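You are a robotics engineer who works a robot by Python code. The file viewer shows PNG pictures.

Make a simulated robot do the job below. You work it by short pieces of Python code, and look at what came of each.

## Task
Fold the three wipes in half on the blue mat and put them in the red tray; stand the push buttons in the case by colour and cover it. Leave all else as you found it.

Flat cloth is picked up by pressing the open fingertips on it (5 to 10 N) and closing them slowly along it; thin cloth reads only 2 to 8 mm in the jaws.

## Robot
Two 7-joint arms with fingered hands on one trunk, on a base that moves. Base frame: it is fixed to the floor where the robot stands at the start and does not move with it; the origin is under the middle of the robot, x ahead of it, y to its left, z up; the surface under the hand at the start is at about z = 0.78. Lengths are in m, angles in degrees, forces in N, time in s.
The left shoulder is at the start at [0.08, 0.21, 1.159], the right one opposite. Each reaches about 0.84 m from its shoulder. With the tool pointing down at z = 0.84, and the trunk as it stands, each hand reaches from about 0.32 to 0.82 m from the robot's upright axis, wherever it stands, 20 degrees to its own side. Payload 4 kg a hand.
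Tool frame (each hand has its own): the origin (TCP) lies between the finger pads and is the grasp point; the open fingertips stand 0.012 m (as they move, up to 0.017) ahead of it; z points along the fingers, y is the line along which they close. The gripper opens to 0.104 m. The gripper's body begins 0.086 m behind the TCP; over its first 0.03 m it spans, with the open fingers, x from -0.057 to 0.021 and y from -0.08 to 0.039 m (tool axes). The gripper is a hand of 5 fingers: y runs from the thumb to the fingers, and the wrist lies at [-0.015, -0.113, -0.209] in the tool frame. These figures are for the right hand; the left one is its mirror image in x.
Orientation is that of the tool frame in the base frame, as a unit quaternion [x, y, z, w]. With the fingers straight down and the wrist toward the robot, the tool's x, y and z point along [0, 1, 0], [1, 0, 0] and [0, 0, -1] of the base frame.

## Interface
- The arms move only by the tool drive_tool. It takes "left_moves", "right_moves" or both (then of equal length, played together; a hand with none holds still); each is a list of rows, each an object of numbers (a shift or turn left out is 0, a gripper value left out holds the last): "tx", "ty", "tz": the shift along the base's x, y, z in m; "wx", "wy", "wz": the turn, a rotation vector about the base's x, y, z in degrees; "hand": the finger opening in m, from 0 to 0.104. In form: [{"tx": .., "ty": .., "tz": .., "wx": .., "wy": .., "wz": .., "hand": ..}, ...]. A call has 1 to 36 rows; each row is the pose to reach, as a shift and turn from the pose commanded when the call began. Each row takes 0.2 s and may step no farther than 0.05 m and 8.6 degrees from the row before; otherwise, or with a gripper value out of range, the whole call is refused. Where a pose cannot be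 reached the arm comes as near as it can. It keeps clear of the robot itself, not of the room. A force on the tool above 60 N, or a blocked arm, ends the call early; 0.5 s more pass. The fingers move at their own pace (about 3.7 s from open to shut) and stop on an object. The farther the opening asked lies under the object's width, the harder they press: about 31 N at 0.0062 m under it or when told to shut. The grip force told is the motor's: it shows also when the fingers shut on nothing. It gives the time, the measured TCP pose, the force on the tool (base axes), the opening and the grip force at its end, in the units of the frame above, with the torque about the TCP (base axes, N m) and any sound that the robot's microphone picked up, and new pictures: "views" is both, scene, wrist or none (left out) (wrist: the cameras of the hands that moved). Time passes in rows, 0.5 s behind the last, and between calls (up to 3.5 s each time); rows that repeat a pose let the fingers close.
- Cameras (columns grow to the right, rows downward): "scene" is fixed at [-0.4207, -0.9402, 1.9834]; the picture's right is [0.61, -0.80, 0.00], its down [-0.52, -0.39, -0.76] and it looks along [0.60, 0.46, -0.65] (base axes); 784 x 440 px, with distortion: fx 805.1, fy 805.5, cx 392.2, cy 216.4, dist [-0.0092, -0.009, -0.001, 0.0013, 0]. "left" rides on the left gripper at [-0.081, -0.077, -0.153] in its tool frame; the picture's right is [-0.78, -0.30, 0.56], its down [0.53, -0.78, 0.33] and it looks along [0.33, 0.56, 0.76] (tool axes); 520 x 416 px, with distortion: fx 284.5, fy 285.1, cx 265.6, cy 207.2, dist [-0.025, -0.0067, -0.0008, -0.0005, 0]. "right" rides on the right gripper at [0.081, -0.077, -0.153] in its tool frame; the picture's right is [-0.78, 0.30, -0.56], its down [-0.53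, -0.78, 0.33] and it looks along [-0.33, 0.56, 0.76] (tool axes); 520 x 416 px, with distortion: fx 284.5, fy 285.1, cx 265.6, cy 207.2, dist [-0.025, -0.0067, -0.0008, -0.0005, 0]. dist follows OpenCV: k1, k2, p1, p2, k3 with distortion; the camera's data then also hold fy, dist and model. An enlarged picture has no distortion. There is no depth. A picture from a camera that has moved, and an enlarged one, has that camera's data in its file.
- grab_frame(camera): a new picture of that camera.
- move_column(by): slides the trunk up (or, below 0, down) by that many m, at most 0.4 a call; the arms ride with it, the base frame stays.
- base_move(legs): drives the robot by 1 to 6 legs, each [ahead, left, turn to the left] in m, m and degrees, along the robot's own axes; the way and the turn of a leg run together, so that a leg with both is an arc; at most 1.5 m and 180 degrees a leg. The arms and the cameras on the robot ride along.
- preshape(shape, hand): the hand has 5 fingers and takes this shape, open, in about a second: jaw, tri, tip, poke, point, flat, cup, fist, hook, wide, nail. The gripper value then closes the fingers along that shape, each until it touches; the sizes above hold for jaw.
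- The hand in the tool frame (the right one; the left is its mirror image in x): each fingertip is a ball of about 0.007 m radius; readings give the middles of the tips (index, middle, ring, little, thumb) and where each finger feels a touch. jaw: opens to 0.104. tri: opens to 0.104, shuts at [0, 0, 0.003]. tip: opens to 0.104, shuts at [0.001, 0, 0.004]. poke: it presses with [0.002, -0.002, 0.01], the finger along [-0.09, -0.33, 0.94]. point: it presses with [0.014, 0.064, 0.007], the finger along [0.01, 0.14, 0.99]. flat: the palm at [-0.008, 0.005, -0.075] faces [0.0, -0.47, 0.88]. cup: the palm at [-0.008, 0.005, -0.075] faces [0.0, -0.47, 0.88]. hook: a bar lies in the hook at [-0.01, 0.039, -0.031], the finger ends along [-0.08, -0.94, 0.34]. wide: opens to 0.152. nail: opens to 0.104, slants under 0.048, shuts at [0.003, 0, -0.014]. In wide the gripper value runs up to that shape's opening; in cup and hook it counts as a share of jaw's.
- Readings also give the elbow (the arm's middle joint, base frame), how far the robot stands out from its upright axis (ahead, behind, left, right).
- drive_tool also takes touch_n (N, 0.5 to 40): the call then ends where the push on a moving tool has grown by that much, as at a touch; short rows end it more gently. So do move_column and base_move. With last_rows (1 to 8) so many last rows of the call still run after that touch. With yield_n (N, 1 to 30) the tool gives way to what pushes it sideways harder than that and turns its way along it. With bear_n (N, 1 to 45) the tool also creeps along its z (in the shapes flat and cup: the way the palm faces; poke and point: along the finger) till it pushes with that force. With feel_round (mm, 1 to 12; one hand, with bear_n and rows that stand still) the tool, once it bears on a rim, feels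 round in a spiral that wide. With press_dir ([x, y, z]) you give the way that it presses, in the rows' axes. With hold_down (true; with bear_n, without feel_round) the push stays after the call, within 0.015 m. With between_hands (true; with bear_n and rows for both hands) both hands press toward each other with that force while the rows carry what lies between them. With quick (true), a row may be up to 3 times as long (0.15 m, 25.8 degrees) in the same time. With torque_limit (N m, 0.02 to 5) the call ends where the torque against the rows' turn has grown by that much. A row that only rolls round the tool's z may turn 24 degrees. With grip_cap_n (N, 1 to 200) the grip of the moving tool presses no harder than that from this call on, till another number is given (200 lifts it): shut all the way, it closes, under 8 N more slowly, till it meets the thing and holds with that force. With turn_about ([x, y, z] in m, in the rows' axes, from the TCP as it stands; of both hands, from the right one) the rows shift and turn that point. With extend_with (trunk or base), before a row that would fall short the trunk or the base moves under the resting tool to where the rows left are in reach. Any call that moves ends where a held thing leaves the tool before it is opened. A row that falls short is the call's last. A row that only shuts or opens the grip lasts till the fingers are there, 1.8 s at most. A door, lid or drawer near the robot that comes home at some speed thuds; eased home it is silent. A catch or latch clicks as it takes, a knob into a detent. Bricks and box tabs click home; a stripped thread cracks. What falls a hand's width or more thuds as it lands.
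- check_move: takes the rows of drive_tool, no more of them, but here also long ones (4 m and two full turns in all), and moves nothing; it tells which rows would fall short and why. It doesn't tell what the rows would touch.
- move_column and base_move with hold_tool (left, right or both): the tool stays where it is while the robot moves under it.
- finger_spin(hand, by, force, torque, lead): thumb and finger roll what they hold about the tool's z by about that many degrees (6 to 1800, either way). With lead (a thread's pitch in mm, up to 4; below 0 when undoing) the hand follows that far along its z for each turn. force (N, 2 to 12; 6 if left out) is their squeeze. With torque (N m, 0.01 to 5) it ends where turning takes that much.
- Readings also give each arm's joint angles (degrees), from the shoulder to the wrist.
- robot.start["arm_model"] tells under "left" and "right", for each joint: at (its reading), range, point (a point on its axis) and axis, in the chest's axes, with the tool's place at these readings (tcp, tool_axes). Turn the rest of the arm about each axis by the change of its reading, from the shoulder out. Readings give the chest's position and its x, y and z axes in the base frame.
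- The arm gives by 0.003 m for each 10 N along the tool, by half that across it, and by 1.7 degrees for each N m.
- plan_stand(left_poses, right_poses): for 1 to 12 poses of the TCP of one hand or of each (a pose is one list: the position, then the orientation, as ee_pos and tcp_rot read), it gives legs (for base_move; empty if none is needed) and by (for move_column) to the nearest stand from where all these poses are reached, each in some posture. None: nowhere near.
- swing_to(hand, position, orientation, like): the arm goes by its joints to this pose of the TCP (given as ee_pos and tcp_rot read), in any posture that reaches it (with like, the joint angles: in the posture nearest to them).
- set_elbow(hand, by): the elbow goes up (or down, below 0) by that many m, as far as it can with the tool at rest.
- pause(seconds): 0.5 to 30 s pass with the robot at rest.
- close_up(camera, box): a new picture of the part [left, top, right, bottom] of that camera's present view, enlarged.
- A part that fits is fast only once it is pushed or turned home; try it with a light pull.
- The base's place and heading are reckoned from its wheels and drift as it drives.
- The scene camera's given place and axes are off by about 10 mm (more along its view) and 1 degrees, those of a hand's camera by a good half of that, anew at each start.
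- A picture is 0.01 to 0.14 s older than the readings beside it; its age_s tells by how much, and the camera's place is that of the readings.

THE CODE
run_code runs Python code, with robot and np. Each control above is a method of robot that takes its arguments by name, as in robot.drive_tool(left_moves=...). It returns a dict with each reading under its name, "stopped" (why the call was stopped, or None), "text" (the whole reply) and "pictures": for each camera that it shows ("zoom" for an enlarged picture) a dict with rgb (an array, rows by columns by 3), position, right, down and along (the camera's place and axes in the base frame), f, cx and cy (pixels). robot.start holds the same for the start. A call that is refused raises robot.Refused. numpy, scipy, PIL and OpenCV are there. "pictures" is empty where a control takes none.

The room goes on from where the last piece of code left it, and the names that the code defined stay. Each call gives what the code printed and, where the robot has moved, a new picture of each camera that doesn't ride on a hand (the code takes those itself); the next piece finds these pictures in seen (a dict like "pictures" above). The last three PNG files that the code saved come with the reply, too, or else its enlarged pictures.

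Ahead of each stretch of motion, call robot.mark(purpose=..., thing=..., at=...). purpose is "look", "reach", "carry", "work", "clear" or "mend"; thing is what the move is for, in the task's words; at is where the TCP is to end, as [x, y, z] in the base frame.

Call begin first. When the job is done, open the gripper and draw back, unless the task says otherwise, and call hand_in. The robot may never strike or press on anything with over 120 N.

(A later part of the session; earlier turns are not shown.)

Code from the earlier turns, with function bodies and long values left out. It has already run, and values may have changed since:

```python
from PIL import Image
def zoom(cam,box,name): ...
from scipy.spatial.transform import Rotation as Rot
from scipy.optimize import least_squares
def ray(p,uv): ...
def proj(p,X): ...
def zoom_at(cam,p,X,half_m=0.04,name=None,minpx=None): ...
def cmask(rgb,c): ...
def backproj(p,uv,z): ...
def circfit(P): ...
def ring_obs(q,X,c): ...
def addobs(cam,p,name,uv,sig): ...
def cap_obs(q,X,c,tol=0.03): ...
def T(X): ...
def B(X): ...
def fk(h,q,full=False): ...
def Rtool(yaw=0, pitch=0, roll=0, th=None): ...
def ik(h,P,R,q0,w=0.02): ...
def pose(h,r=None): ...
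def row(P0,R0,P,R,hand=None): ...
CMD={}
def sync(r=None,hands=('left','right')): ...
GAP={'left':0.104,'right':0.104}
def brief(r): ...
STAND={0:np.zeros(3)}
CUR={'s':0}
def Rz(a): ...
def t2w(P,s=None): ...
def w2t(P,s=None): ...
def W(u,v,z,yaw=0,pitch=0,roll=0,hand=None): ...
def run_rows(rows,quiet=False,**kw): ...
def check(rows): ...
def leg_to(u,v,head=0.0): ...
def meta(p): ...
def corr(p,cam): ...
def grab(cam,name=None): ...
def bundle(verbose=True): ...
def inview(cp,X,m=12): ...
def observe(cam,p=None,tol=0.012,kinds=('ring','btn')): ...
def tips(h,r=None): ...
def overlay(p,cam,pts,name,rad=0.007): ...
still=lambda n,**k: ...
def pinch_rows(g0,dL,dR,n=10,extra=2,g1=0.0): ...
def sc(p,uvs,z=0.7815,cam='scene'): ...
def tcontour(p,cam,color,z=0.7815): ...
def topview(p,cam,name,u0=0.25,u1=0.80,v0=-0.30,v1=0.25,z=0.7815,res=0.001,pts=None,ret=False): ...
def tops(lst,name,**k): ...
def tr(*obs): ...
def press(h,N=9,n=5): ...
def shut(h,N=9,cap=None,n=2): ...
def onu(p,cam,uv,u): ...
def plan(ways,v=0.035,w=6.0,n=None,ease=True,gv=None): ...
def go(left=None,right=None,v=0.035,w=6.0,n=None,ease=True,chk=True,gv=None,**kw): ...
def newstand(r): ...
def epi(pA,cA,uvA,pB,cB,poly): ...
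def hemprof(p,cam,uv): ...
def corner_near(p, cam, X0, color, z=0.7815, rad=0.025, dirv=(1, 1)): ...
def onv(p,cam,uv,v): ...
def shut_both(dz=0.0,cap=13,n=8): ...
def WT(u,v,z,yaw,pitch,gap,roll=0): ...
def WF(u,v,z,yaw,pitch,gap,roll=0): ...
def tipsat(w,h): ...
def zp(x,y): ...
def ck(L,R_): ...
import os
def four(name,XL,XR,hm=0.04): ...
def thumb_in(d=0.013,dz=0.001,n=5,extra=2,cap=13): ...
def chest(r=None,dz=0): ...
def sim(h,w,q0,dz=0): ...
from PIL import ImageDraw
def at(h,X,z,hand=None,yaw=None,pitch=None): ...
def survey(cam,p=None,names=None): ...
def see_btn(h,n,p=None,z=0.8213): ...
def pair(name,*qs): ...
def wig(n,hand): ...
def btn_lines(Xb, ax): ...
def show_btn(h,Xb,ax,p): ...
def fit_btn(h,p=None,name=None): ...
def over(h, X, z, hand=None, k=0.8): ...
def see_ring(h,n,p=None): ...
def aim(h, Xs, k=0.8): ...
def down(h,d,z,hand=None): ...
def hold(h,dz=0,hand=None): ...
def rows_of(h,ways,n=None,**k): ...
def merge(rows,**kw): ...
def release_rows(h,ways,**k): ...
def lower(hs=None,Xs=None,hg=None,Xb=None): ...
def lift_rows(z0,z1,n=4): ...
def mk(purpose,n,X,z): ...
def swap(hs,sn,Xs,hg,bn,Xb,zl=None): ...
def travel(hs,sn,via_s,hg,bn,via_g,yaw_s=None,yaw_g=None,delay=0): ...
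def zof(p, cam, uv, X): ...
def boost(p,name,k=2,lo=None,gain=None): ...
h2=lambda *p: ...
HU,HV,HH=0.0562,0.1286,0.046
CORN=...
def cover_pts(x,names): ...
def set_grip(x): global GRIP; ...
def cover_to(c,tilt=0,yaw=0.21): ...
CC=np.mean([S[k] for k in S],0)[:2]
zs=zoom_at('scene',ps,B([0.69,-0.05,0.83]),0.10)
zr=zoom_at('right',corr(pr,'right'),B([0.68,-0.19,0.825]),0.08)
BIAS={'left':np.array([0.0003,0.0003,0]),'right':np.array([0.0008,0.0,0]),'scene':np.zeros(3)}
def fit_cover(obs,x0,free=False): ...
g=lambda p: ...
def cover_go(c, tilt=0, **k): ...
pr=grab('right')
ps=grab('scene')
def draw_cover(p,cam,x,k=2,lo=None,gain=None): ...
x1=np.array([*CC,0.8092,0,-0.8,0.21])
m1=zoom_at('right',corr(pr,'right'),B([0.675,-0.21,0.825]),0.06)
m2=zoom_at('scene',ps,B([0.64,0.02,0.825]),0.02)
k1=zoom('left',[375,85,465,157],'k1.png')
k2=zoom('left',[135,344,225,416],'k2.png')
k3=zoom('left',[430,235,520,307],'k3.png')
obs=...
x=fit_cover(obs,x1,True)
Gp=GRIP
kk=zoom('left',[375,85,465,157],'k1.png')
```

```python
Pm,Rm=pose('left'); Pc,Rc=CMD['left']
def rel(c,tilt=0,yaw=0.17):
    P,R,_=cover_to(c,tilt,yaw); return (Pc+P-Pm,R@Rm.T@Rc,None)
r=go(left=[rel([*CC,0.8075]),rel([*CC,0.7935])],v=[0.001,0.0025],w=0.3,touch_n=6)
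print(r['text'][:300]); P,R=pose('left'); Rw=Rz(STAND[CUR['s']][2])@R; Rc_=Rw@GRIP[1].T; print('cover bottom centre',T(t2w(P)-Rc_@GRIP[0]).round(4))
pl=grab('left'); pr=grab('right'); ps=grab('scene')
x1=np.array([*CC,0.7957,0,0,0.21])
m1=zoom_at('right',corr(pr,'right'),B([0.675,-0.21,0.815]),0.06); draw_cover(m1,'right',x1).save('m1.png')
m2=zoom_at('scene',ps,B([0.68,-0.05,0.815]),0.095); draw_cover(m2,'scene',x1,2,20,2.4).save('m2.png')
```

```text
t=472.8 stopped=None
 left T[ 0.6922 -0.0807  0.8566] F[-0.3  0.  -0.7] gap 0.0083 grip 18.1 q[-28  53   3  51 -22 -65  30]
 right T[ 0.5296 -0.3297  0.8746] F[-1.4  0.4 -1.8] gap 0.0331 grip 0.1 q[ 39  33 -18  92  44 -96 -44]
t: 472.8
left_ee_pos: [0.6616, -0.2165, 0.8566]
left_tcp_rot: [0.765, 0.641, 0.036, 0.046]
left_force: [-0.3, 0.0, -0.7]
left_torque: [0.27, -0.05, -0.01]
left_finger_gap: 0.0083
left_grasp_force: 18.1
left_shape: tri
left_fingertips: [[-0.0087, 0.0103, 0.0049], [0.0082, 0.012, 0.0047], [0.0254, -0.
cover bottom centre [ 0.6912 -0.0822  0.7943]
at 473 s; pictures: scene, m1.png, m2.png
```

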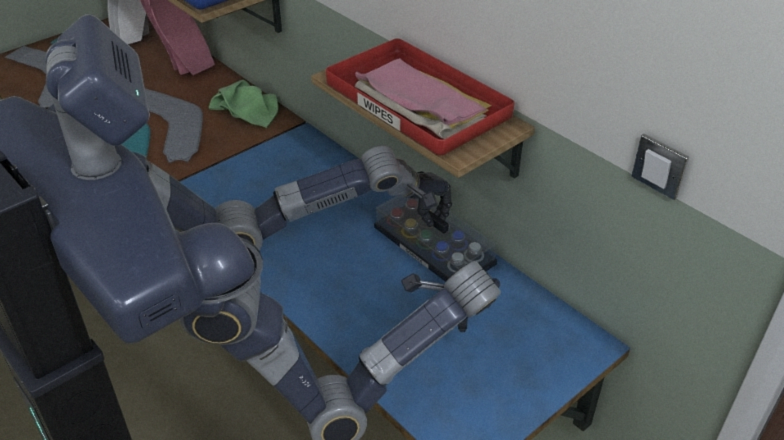

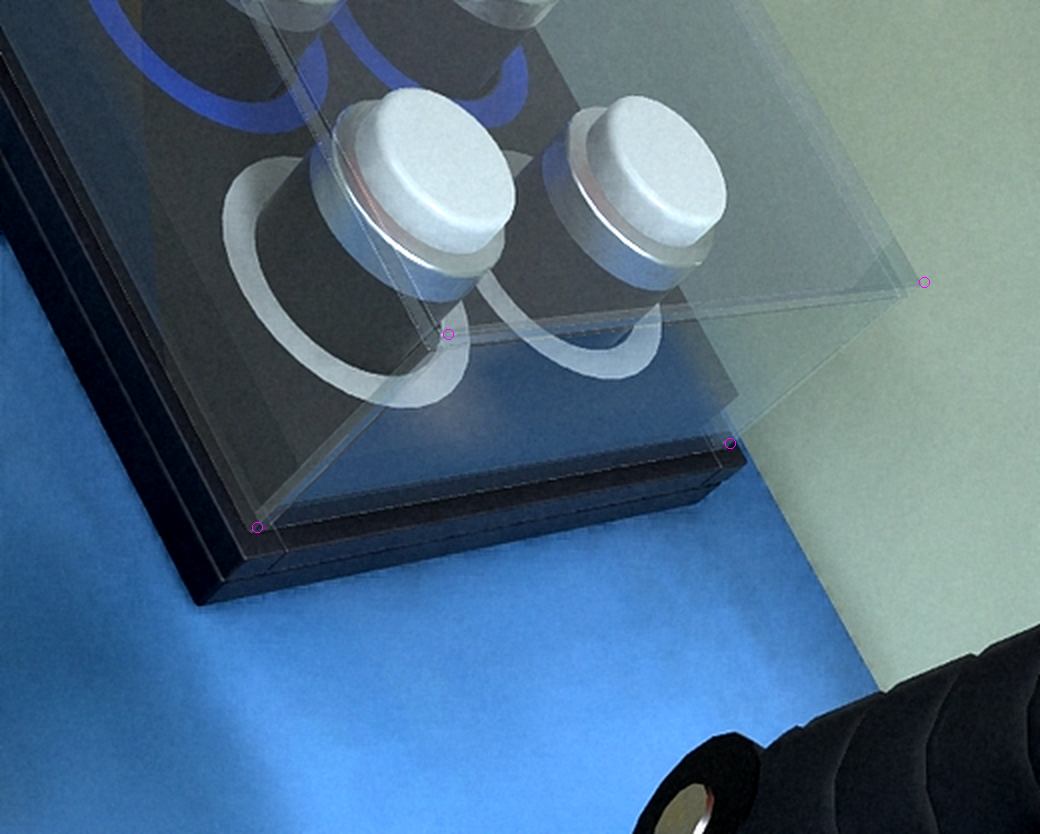

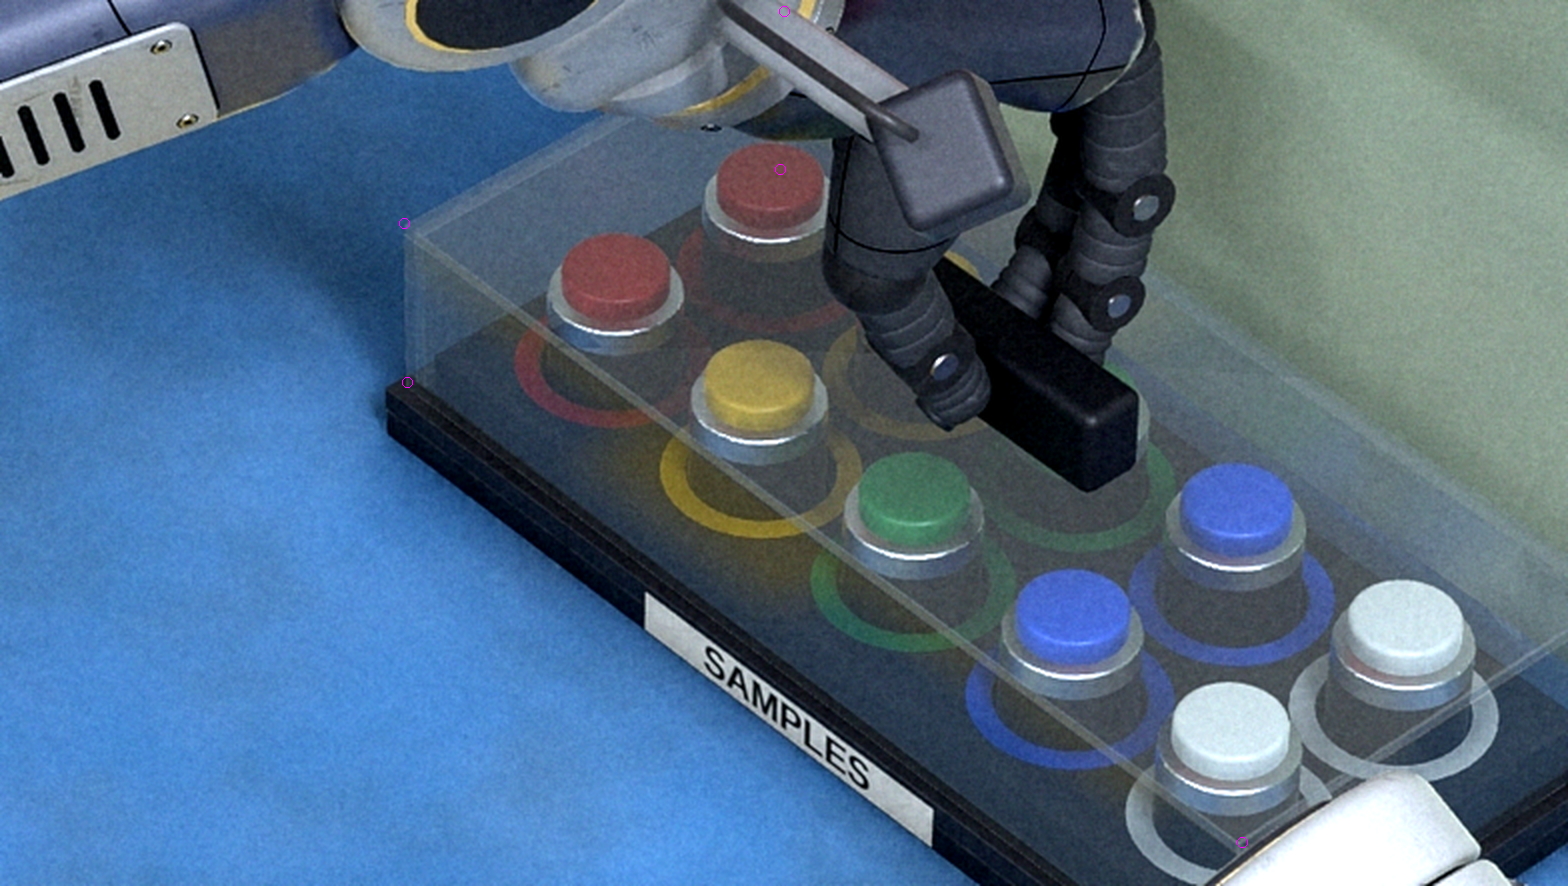

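```python
robot.mark(purpose='work',thing='cover',at=list(map(float,B([0.692,-0.081,0.854]))))
r=run_rows({'left':still(6)},bear_n=12,press_dir=[0,0,-1]); print(r['left_fingertips'], [l for l in r['text'].split('\n') if 'sound' in l.lower() or 'click' in l.lower() or 'sank' in l.lower() or 'push' in l.lower()])
pr=grab('right'); ps=grab('scene')
m1=zoom_at('right',corr(pr,'right'),B([0.675,-0.21,0.815]),0.06); draw_cover(m1,'right',x1).save('m1.png')
m2=zoom_at('scene',ps,B([0.68,-0.05,0.815]),0.095); draw_cover(m2,'scene',x1,2,20,2.4).save('m2.png')
```

```text
t=474.2 stopped=None
 left T[ 0.6924 -0.0809  0.8558] F[-2.9  1.2  9. ] gap 0.0090 grip 17.6 q[-28  53   3  51 -23 -64  30]
 right T[ 0.529  -0.3297  0.8749] F[-1.4  0.3 -1.9] gap 0.0331 grip 0.0 q[ 39  33 -18  92  44 -96 -44]
[[-0.009, 0.0112, 0.0037], [0.0082, 0.012, 0.0047], [0.0254, -0.0031, -0.066], [0.0366, -0.0049, -0.0712], [-0.0003, -0.0138, 0.0015]] []
at 474 s; pictures: scene, m1.png, m2.png
```

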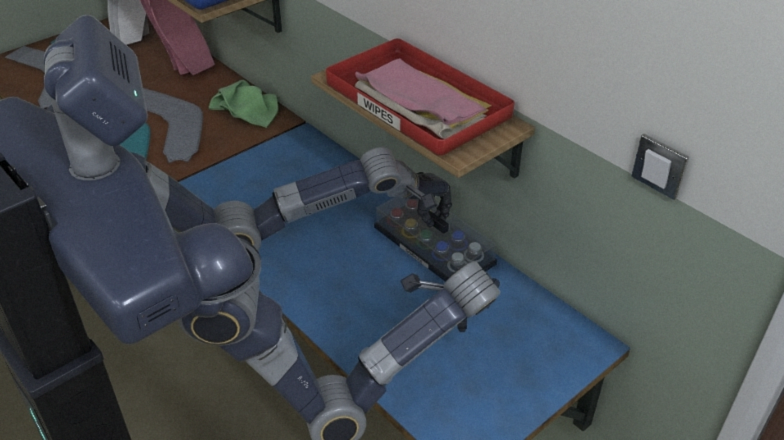

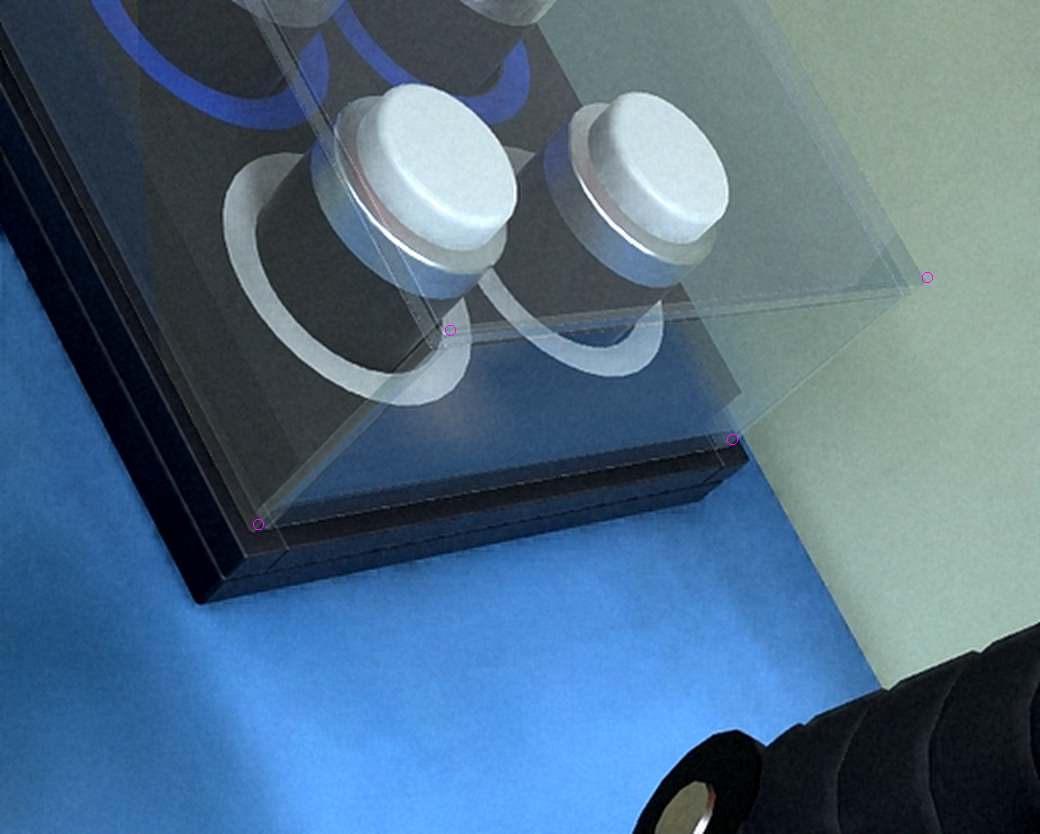

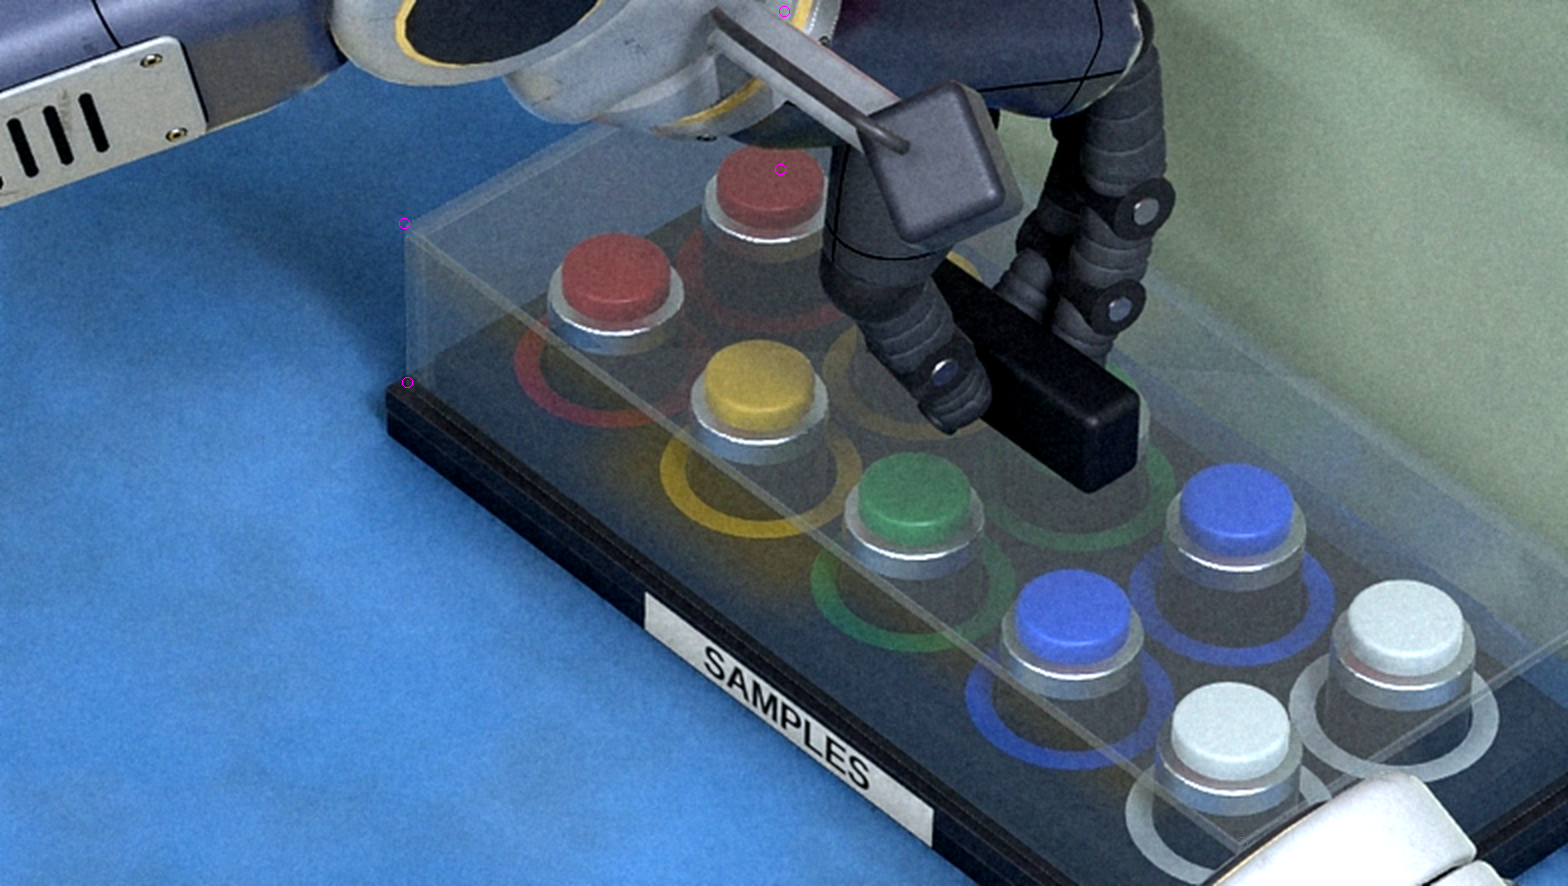

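```python
robot.mark(purpose='clear',thing='cover',at=list(map(float,B([0.46,0.15,0.93]))))
GR=0.032
Lr=[dict(tz=0.002,hand=GR),dict(tz=0.003,hand=GR),dict(tz=0.0032,hand=GR),dict(tz=0.0034,hand=GR)]; GAP['left']=GR
Lr+=rows_of('left',[W(0.691,-0.081,0.870,0,11),W(0.686,-0.080,0.888,0,19),W(0.61,-0.035,0.903,-8,20,hand=0.05),W(0.46,0.15,0.93,-20,12,hand=0.09)],v=[0.007,0.010,0.025,0.035],w=4)
Rr=rows_of('right',[W(0.45,-0.30,0.93,25,12,hand=0.09)],v=0.012,w=3)
r=merge({'left':Lr,'right':[dict(tx=0.0)]*(len(Lr)-len(Rr))+Rr})
pl=grab('left','l.png'); pr=grab('right'); ps=grab('scene')
m2=zoom_at('scene',ps,B([0.69,-0.08,0.815]),0.10); draw_cover(m2,'scene',x1,2,20,2.4).save('m2.png')
zt=zoom_at('scene',ps,B([0.67,-0.035,1.16]),0.11); boost(zt,'zt.png',2);
```

```text
t=479.6 stopped=None
 left T[0.4596 0.1503 0.922 ] F[1.2 0.  1. ] gap 0.0929 grip 0.1 q[  0  14  14 126  23 -97 -24]
 right T[ 0.4499 -0.299   0.9293] F[ 0.9 -1.3 -2.3] gap 0.0914 grip 0.1 q[  42   19  -14  122   42 -101  -29]
at 480 s; pictures: scene, l.png, m2.png, zt.png
```

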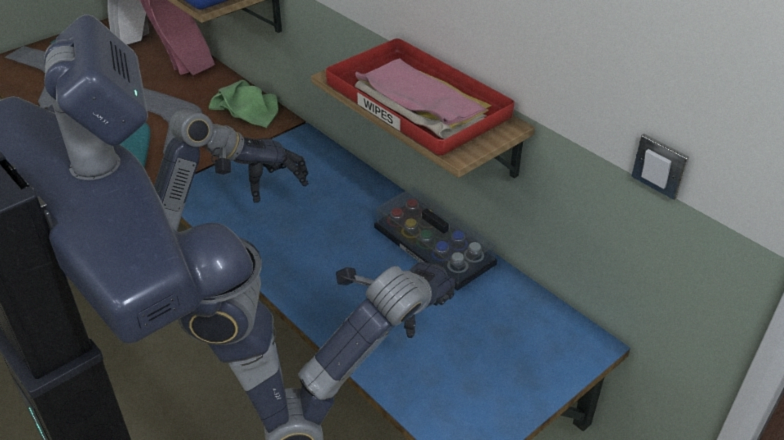

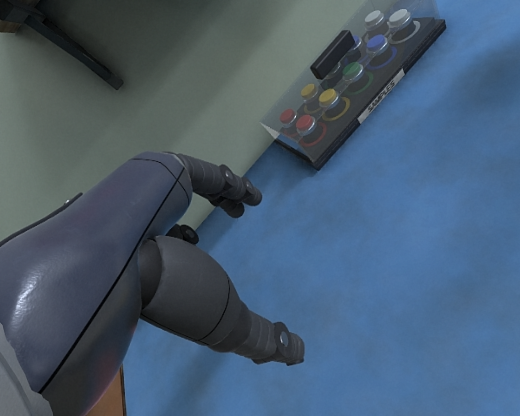

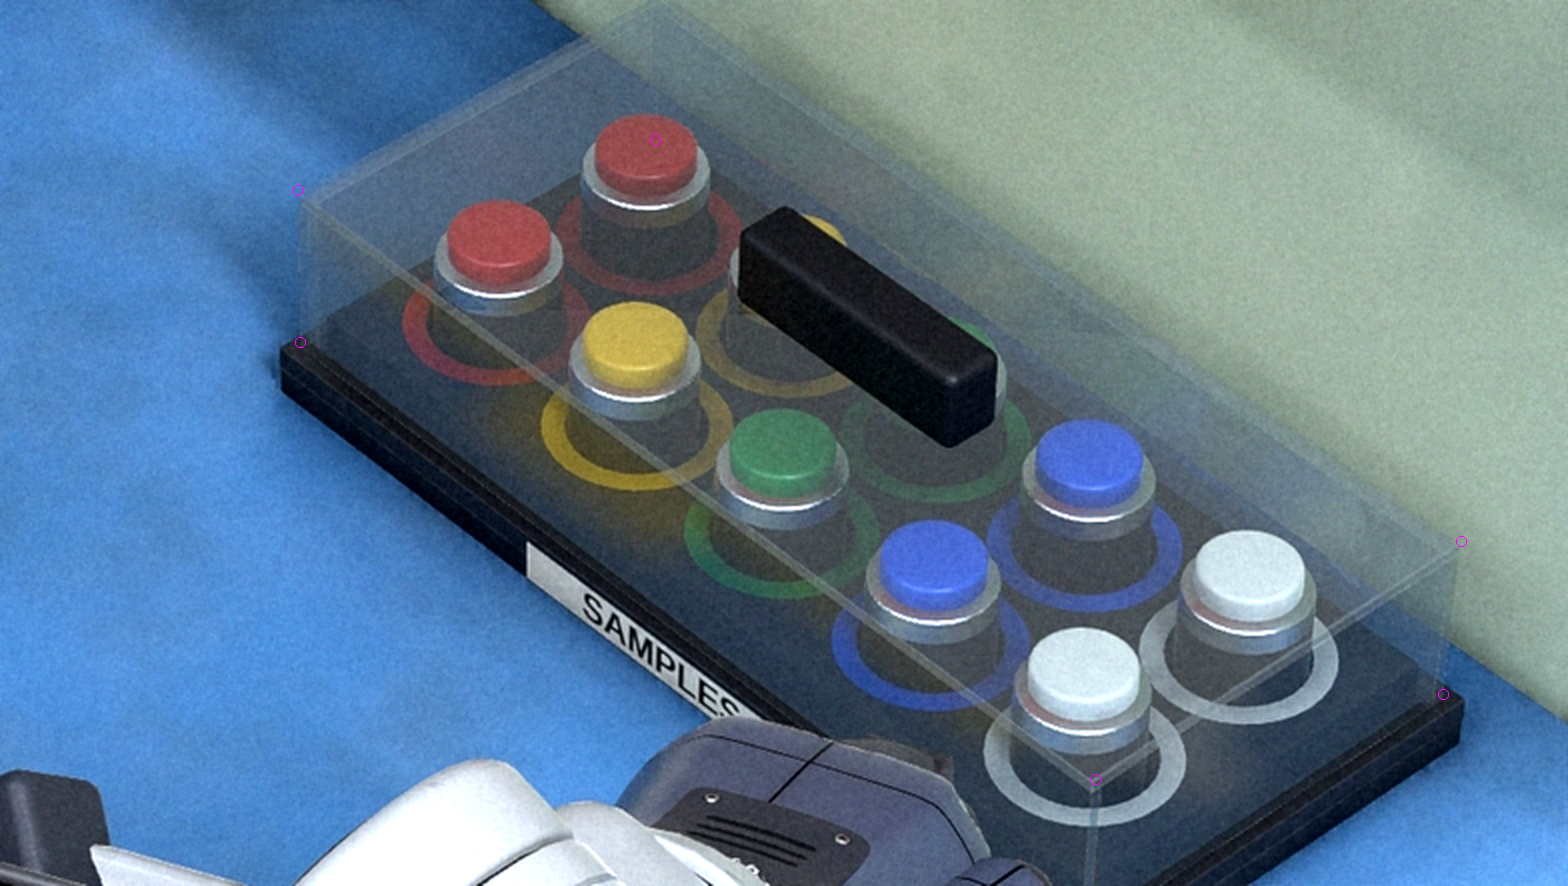

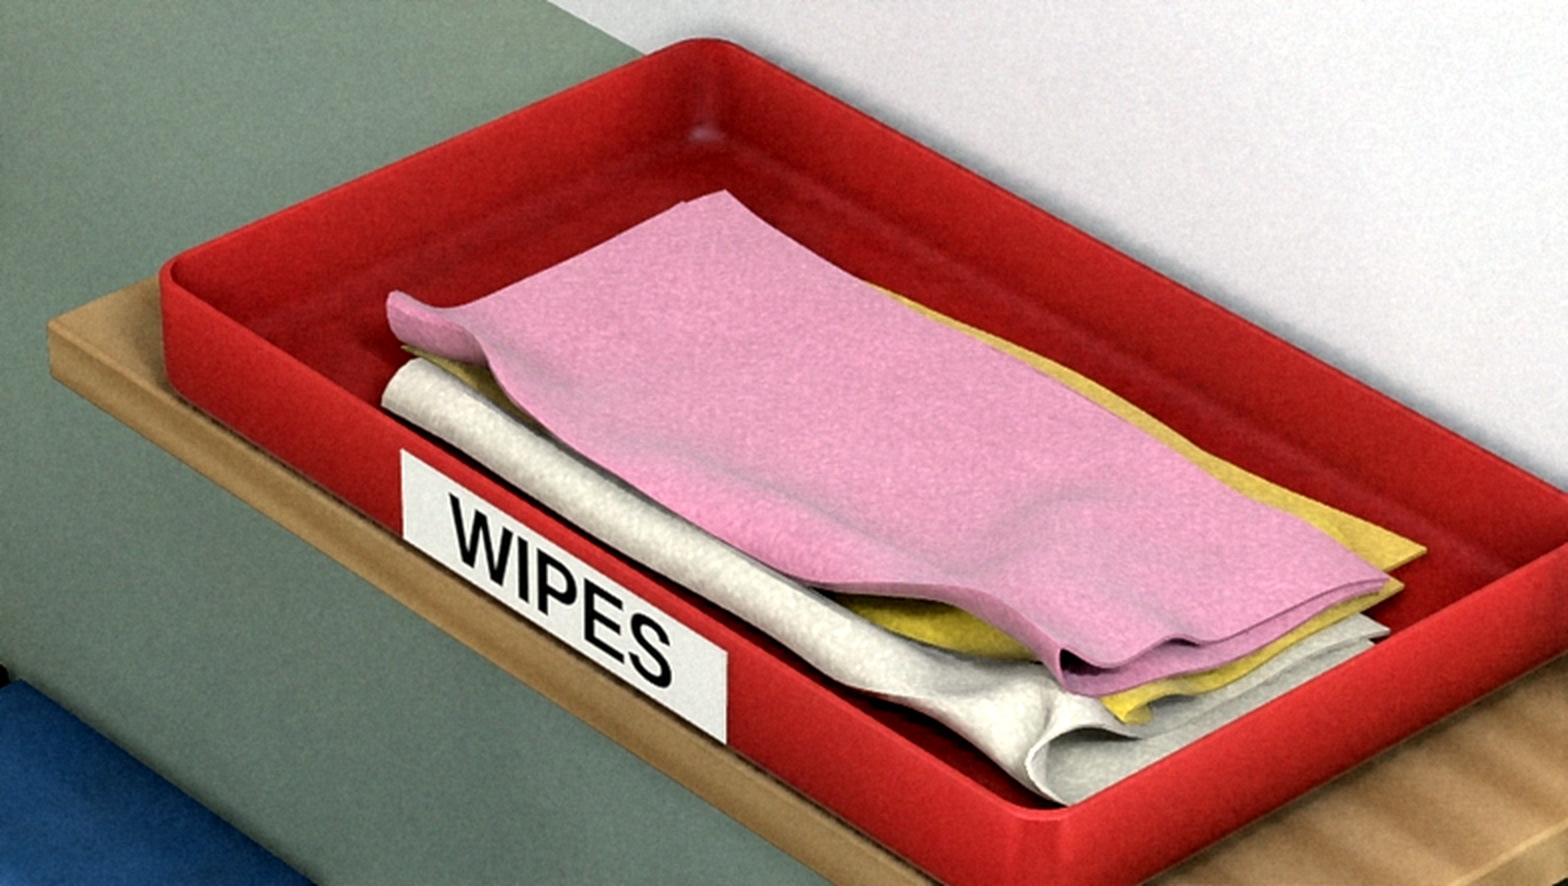

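```python
a=robot.start['pictures']['scene']['rgb']; b=grab('scene')['rgb']
Image.fromarray(np.vstack([a,b])).save('cmp.png')
zl=zoom_at('left',corr(pl,'left'),B([0.69,0.03,0.81]),0.06); zr=zoom_at('right',corr(pr,'right'),B([0.69,-0.19,0.81]),0.06)
Image.fromarray(np.hstack([np.array(boost(z,None,1))[:416] for z in(zl,zr)])).save('ends.png')
```

```text
at 480 s; pictures: cmp.png, ends.png
```

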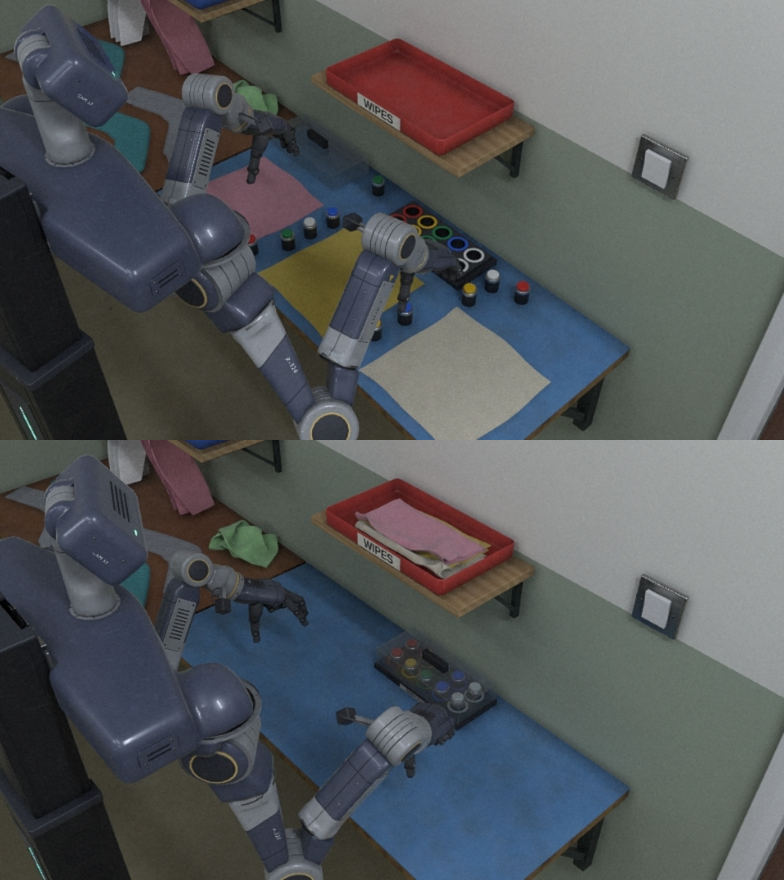

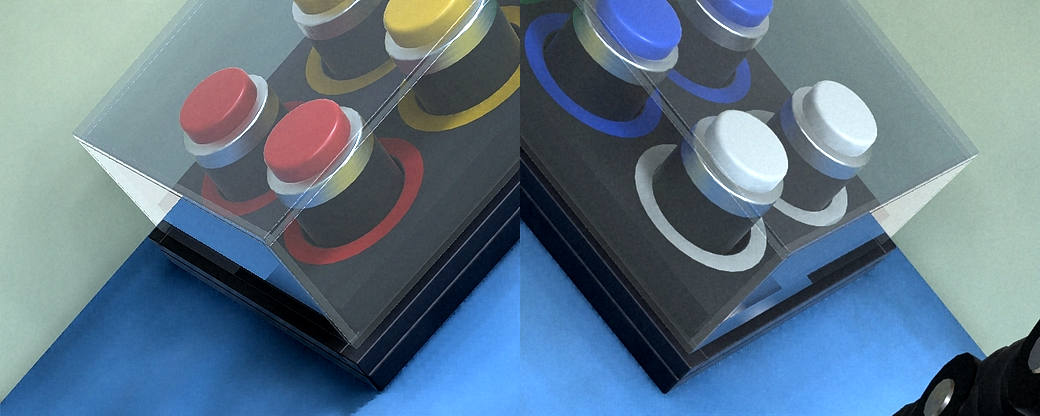

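Request:
hand_in()

```text
Handed in.
```

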